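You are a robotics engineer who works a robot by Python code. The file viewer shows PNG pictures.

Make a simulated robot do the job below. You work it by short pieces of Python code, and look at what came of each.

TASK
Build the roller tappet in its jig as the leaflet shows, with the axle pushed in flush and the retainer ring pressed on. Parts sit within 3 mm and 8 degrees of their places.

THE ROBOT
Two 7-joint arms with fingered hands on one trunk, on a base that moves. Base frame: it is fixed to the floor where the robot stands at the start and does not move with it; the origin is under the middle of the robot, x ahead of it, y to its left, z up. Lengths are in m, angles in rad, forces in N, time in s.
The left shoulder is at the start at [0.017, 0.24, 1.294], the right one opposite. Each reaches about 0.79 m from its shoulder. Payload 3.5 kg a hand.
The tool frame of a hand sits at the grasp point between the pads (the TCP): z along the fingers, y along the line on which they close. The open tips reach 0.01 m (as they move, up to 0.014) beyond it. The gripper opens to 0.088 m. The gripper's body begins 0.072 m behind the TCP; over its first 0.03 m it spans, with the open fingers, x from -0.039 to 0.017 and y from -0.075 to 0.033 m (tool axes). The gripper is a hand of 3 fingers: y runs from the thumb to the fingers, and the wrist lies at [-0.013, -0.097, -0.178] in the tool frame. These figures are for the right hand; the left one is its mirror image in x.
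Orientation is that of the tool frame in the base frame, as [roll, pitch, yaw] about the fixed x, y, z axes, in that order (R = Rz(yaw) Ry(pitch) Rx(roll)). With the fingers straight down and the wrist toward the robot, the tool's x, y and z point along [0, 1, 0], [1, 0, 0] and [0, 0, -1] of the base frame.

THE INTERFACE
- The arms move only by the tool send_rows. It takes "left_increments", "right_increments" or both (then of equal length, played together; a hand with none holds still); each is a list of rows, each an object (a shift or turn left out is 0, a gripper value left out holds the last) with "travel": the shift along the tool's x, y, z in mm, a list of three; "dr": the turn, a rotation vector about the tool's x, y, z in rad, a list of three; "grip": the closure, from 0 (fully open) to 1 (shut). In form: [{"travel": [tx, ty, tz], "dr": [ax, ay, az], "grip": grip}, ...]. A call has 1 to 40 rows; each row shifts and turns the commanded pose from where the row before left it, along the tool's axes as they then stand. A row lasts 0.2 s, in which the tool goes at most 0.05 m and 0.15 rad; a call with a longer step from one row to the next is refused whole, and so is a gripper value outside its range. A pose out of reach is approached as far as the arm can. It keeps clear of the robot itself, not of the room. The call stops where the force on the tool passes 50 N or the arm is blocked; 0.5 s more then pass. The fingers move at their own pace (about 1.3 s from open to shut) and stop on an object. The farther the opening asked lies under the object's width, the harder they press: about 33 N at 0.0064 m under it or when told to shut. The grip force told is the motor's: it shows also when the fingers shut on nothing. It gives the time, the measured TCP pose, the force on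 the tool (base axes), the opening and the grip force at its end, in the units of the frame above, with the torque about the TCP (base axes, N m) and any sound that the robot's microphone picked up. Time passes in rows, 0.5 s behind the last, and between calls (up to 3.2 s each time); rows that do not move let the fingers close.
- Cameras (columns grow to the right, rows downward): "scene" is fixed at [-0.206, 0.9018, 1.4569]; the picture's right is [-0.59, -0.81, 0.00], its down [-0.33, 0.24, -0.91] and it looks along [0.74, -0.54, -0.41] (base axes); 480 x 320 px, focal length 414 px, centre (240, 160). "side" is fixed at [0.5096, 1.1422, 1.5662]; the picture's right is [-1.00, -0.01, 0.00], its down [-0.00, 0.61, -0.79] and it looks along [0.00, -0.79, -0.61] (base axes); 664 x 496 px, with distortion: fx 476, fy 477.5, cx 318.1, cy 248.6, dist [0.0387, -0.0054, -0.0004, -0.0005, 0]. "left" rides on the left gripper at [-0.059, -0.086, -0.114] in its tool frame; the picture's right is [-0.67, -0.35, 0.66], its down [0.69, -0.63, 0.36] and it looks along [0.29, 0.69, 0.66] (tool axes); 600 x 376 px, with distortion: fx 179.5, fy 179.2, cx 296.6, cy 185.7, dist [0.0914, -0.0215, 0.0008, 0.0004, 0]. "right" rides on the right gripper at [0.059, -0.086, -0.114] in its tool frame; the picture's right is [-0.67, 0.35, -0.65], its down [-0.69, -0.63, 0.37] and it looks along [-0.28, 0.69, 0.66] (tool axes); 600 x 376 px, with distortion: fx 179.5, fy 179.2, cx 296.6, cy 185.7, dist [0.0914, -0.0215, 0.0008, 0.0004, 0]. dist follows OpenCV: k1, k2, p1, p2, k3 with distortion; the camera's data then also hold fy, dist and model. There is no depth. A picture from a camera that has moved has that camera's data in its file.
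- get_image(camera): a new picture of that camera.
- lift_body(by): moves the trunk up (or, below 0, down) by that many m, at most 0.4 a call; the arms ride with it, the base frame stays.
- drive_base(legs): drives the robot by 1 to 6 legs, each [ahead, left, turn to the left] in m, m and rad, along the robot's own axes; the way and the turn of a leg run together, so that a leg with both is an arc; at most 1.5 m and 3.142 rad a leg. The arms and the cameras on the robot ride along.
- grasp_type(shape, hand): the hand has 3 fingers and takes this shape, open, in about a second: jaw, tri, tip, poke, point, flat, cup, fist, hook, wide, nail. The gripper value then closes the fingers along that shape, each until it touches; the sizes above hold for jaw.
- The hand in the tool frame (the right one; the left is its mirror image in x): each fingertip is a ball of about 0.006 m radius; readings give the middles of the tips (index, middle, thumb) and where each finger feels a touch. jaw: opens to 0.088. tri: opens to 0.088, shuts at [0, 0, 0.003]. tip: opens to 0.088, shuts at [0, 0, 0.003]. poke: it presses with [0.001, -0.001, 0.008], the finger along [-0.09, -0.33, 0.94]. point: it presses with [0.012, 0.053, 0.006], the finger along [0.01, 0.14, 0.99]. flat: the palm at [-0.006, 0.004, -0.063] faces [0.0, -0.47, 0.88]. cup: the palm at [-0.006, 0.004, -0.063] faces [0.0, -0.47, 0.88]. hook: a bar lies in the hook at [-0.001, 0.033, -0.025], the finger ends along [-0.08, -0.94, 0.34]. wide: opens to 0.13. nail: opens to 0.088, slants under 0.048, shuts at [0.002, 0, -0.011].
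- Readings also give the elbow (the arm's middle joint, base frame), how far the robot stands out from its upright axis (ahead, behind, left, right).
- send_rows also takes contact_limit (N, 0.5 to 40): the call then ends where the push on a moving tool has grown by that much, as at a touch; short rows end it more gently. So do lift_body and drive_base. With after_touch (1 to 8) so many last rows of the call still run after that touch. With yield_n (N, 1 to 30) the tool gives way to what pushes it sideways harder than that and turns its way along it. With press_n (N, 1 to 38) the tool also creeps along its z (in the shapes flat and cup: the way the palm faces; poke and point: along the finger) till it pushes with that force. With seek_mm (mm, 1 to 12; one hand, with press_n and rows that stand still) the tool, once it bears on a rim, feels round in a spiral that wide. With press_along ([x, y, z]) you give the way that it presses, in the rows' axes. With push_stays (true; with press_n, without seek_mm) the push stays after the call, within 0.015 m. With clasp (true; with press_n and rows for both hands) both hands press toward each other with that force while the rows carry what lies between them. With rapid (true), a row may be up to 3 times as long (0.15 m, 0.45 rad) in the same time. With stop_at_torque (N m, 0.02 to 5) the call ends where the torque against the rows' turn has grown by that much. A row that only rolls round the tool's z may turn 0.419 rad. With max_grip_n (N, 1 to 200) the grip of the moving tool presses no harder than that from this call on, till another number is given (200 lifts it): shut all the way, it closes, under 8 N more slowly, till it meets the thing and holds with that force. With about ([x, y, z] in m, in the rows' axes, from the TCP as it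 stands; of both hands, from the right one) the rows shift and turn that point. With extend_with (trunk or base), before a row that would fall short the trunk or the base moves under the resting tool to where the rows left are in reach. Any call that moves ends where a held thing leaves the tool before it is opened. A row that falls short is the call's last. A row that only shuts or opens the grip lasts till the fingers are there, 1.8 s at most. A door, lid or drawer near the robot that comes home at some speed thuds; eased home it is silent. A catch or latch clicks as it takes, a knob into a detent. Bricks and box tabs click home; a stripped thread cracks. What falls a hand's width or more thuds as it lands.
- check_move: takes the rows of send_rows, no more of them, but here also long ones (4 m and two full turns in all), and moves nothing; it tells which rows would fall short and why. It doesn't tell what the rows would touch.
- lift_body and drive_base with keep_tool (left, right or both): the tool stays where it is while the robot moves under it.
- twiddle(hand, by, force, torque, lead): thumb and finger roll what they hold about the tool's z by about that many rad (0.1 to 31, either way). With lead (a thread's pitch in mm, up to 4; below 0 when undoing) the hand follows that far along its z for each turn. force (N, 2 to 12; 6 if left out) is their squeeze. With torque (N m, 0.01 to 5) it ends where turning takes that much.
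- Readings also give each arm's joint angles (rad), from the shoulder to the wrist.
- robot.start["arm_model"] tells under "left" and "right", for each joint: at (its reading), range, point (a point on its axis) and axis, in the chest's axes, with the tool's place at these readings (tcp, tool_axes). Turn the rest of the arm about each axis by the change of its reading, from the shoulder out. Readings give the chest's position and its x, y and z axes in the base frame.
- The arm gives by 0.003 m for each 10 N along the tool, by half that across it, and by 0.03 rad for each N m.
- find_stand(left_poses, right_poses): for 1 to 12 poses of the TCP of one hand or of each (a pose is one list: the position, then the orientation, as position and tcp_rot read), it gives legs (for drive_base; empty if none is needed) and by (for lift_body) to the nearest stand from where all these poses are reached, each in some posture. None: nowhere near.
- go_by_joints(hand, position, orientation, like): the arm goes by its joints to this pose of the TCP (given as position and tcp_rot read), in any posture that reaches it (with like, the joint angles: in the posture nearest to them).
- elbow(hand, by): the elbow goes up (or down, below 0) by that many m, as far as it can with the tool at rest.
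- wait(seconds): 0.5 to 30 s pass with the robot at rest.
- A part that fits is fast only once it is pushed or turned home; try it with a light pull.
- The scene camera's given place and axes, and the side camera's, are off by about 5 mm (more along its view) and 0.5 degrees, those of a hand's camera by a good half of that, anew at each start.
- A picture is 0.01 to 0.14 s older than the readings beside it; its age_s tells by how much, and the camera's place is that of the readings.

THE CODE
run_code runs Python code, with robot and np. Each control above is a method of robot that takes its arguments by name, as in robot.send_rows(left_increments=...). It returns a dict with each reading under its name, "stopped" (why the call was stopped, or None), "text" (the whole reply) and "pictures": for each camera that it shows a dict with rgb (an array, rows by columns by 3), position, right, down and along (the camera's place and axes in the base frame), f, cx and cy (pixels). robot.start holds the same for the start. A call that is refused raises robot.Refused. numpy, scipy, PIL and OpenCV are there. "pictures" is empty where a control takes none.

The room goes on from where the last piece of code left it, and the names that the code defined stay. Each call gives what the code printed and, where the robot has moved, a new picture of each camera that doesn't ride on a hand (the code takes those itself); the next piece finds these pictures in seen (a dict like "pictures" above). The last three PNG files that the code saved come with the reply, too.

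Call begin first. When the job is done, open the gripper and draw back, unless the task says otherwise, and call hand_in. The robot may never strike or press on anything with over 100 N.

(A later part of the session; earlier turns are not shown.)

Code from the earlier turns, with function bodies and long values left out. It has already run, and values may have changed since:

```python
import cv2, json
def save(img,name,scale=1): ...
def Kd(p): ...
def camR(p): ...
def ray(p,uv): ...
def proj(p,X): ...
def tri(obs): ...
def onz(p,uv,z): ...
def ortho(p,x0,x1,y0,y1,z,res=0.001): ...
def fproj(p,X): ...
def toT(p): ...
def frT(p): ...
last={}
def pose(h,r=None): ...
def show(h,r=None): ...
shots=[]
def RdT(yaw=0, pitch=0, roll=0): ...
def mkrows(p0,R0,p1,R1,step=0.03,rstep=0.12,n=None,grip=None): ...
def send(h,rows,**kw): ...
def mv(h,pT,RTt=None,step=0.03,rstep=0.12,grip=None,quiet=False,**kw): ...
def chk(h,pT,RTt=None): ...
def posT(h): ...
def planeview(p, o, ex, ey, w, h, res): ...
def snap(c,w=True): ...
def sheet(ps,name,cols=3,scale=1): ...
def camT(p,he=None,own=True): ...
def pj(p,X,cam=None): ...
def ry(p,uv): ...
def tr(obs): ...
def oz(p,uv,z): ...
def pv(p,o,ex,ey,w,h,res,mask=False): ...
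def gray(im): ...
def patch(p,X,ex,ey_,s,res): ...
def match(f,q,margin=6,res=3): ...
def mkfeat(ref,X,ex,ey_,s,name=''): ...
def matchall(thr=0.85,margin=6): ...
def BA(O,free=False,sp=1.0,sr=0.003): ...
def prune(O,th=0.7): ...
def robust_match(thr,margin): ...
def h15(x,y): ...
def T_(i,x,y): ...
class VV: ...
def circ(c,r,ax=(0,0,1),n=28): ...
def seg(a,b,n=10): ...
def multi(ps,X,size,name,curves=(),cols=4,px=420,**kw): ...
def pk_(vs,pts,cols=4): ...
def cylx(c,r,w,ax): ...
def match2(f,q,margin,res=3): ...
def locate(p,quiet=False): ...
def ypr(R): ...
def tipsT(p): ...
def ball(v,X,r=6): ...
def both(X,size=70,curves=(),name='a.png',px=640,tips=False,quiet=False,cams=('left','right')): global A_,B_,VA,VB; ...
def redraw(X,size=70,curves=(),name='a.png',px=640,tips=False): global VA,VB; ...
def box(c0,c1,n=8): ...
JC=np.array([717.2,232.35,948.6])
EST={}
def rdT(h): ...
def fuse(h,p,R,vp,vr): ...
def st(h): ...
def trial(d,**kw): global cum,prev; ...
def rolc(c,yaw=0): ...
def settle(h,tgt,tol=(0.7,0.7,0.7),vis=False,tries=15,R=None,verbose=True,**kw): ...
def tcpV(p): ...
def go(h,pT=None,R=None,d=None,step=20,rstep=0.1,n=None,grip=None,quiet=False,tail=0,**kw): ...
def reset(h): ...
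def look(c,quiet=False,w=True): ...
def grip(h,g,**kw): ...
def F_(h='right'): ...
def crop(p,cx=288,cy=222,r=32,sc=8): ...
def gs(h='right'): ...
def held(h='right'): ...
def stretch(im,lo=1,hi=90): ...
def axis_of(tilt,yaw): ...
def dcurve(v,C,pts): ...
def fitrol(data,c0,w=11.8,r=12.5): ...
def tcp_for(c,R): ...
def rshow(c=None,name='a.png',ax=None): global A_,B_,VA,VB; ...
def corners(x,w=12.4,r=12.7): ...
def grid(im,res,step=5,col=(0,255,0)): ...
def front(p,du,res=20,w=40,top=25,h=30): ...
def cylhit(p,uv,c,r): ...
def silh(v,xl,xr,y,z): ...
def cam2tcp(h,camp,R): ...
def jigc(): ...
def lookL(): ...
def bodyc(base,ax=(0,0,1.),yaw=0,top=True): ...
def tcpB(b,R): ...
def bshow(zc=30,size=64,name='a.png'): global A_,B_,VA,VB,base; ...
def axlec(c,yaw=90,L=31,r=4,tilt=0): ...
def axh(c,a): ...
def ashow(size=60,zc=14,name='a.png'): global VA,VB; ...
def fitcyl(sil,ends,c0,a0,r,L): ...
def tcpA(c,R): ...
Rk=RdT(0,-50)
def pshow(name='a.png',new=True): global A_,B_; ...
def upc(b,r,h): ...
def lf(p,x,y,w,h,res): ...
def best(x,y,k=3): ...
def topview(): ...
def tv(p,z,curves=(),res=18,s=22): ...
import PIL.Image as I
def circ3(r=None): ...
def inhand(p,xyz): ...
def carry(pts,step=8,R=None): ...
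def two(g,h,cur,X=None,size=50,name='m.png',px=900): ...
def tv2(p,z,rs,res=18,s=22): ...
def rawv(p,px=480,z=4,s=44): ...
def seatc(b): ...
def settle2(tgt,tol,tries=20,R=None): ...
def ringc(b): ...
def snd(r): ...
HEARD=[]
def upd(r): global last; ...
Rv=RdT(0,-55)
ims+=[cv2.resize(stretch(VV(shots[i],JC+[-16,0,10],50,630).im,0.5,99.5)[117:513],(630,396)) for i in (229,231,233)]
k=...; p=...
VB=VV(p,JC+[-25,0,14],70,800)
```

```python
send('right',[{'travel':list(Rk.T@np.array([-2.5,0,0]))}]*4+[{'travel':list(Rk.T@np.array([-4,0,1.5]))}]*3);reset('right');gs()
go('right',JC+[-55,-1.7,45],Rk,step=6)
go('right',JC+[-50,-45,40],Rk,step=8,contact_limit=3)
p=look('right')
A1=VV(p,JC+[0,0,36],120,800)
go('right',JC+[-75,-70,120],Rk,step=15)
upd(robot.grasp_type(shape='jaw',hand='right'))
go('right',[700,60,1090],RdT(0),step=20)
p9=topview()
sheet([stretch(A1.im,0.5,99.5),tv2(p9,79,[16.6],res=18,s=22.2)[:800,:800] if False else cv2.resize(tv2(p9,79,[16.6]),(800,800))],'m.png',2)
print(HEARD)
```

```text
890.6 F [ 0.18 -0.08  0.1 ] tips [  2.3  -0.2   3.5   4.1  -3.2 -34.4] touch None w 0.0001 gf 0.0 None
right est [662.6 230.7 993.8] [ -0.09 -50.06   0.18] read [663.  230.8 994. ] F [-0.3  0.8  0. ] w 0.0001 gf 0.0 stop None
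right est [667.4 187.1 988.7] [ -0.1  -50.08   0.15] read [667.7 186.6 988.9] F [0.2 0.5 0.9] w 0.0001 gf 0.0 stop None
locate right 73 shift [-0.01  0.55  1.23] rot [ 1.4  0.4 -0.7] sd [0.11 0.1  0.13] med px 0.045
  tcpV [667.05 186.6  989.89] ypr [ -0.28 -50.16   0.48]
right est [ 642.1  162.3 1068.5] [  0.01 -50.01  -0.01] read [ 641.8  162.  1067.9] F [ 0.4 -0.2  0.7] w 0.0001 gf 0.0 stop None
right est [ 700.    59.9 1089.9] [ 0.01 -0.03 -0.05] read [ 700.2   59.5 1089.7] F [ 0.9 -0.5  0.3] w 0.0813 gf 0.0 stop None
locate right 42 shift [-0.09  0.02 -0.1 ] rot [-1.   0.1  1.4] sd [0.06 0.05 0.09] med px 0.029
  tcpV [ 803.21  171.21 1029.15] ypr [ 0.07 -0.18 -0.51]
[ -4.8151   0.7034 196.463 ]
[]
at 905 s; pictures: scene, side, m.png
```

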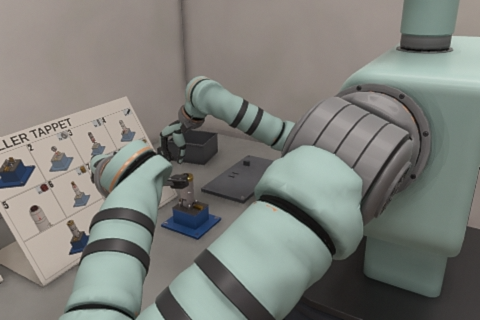

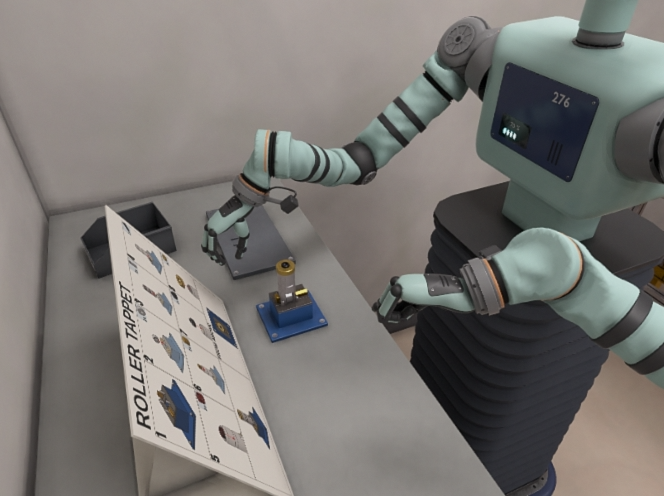

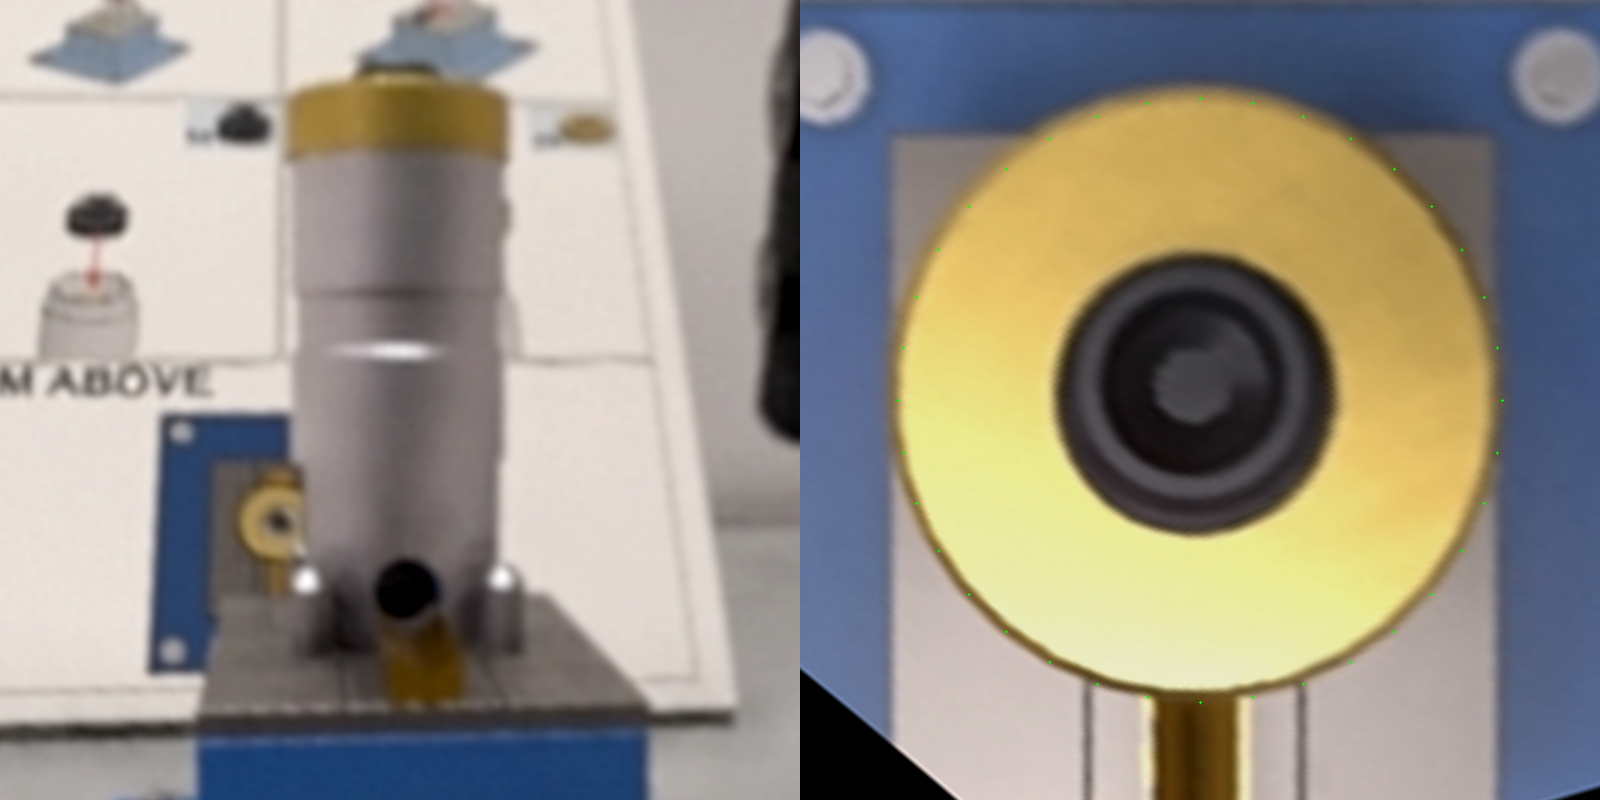

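```python
go('right',[770,130,1070],RdT(0),step=12,quiet=True)
go('right',[640,-10,1130],RdT(0),grip=0.0)
upd(robot.grasp_type(shape='jaw',hand='left'))
go('left',[650,540,1150],RdT(-10,-15),grip=0.0)
upd(robot.wait(seconds=2));gs('left');gs('right');print(HEARD)
s=snap('side');I.fromarray(s['rgb'][150:400,60:400]).resize((1360,1000),I.BICUBIC).save('m.png')
```

```text
right est [ 640.1  -10.2 1130.4] [-0.    0.01  0.01] read [ 640.5  -10.8 1131.3] F [-0.2 -0.3 -0.5] w 0.0821 gf 0.0 stop None
left est [ 650.2  539.9 1150.1] [-10.   -15.03   0.02] read [ 651.   539.6 1150.3] F [0.1 0.8 0. ] w 0.0865 gf 0.0 stop None
915.2 F [-0.07  0.09 -0.2 ] tips [ -5.6  49.9   1.1  -0.6 -49.4   1.2] touch None w 0.0865 gf 0.0 None
915.2 F [-0.06  0.24 -0.03] tips [  5.   48.1   3.   -0.3 -50.2   1.6] touch None w 0.0821 gf 0.0 None
[]
at 917 s; pictures: scene, side, m.png
```

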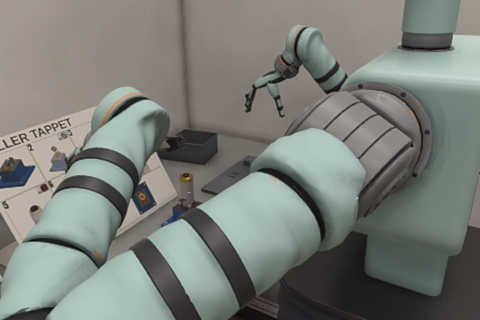

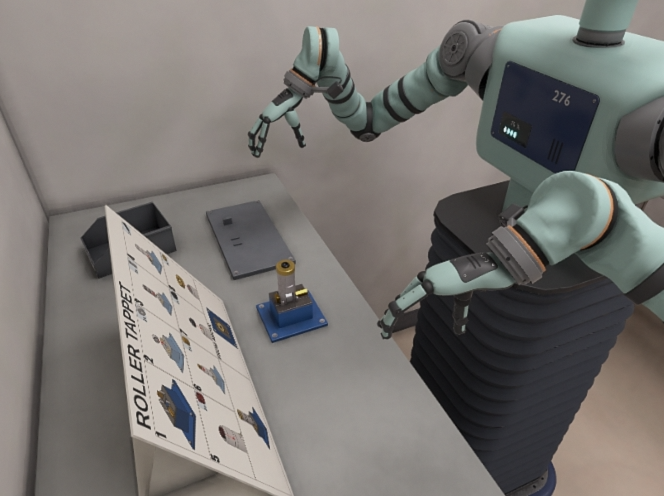

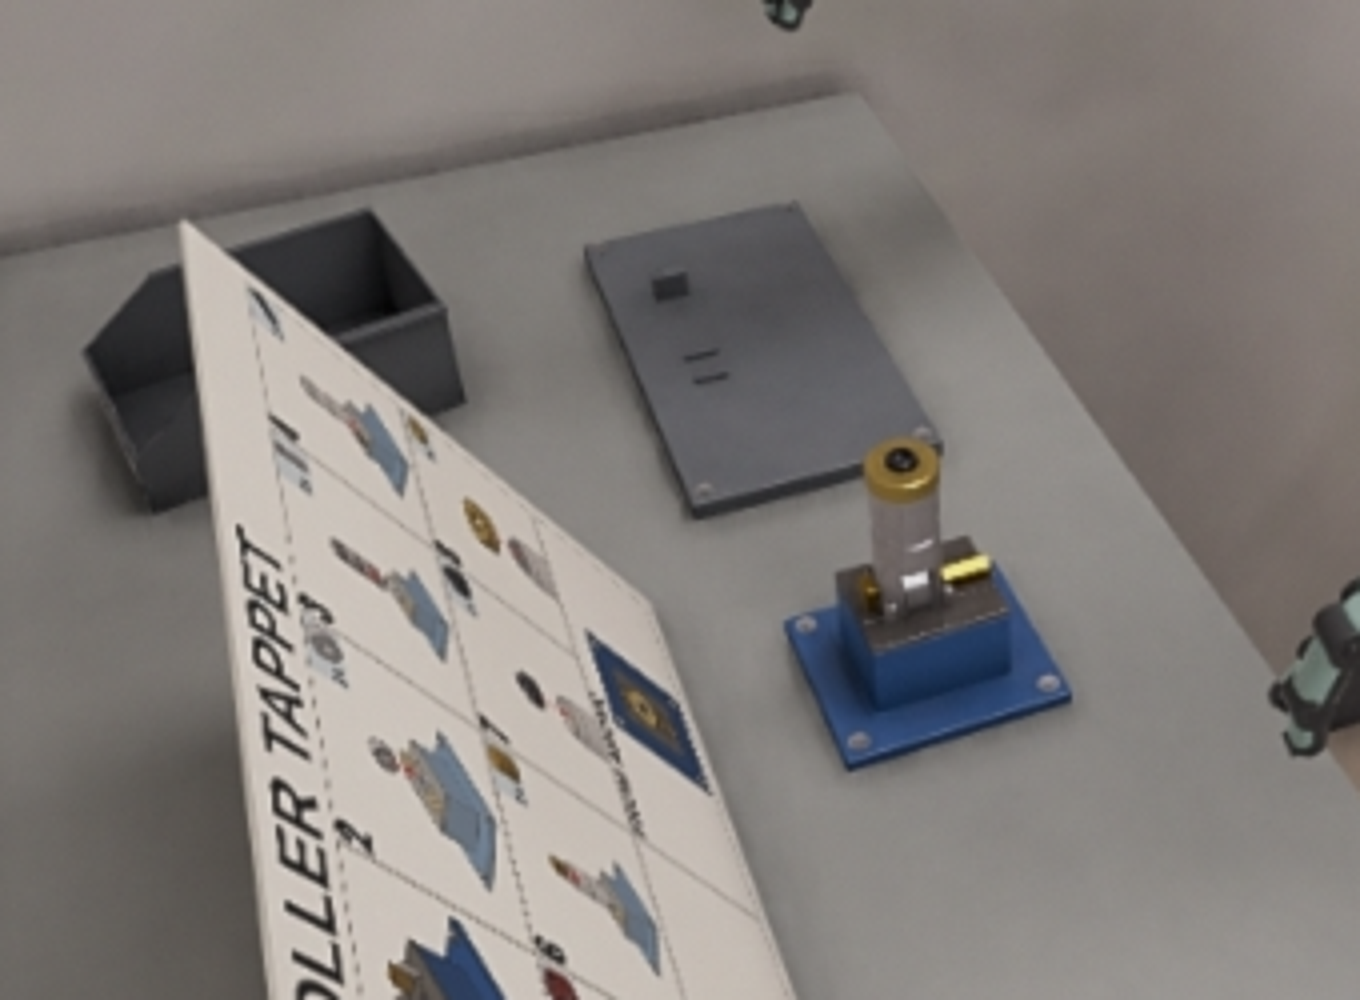

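Request:
hand_in()

```text
Handed in.
```

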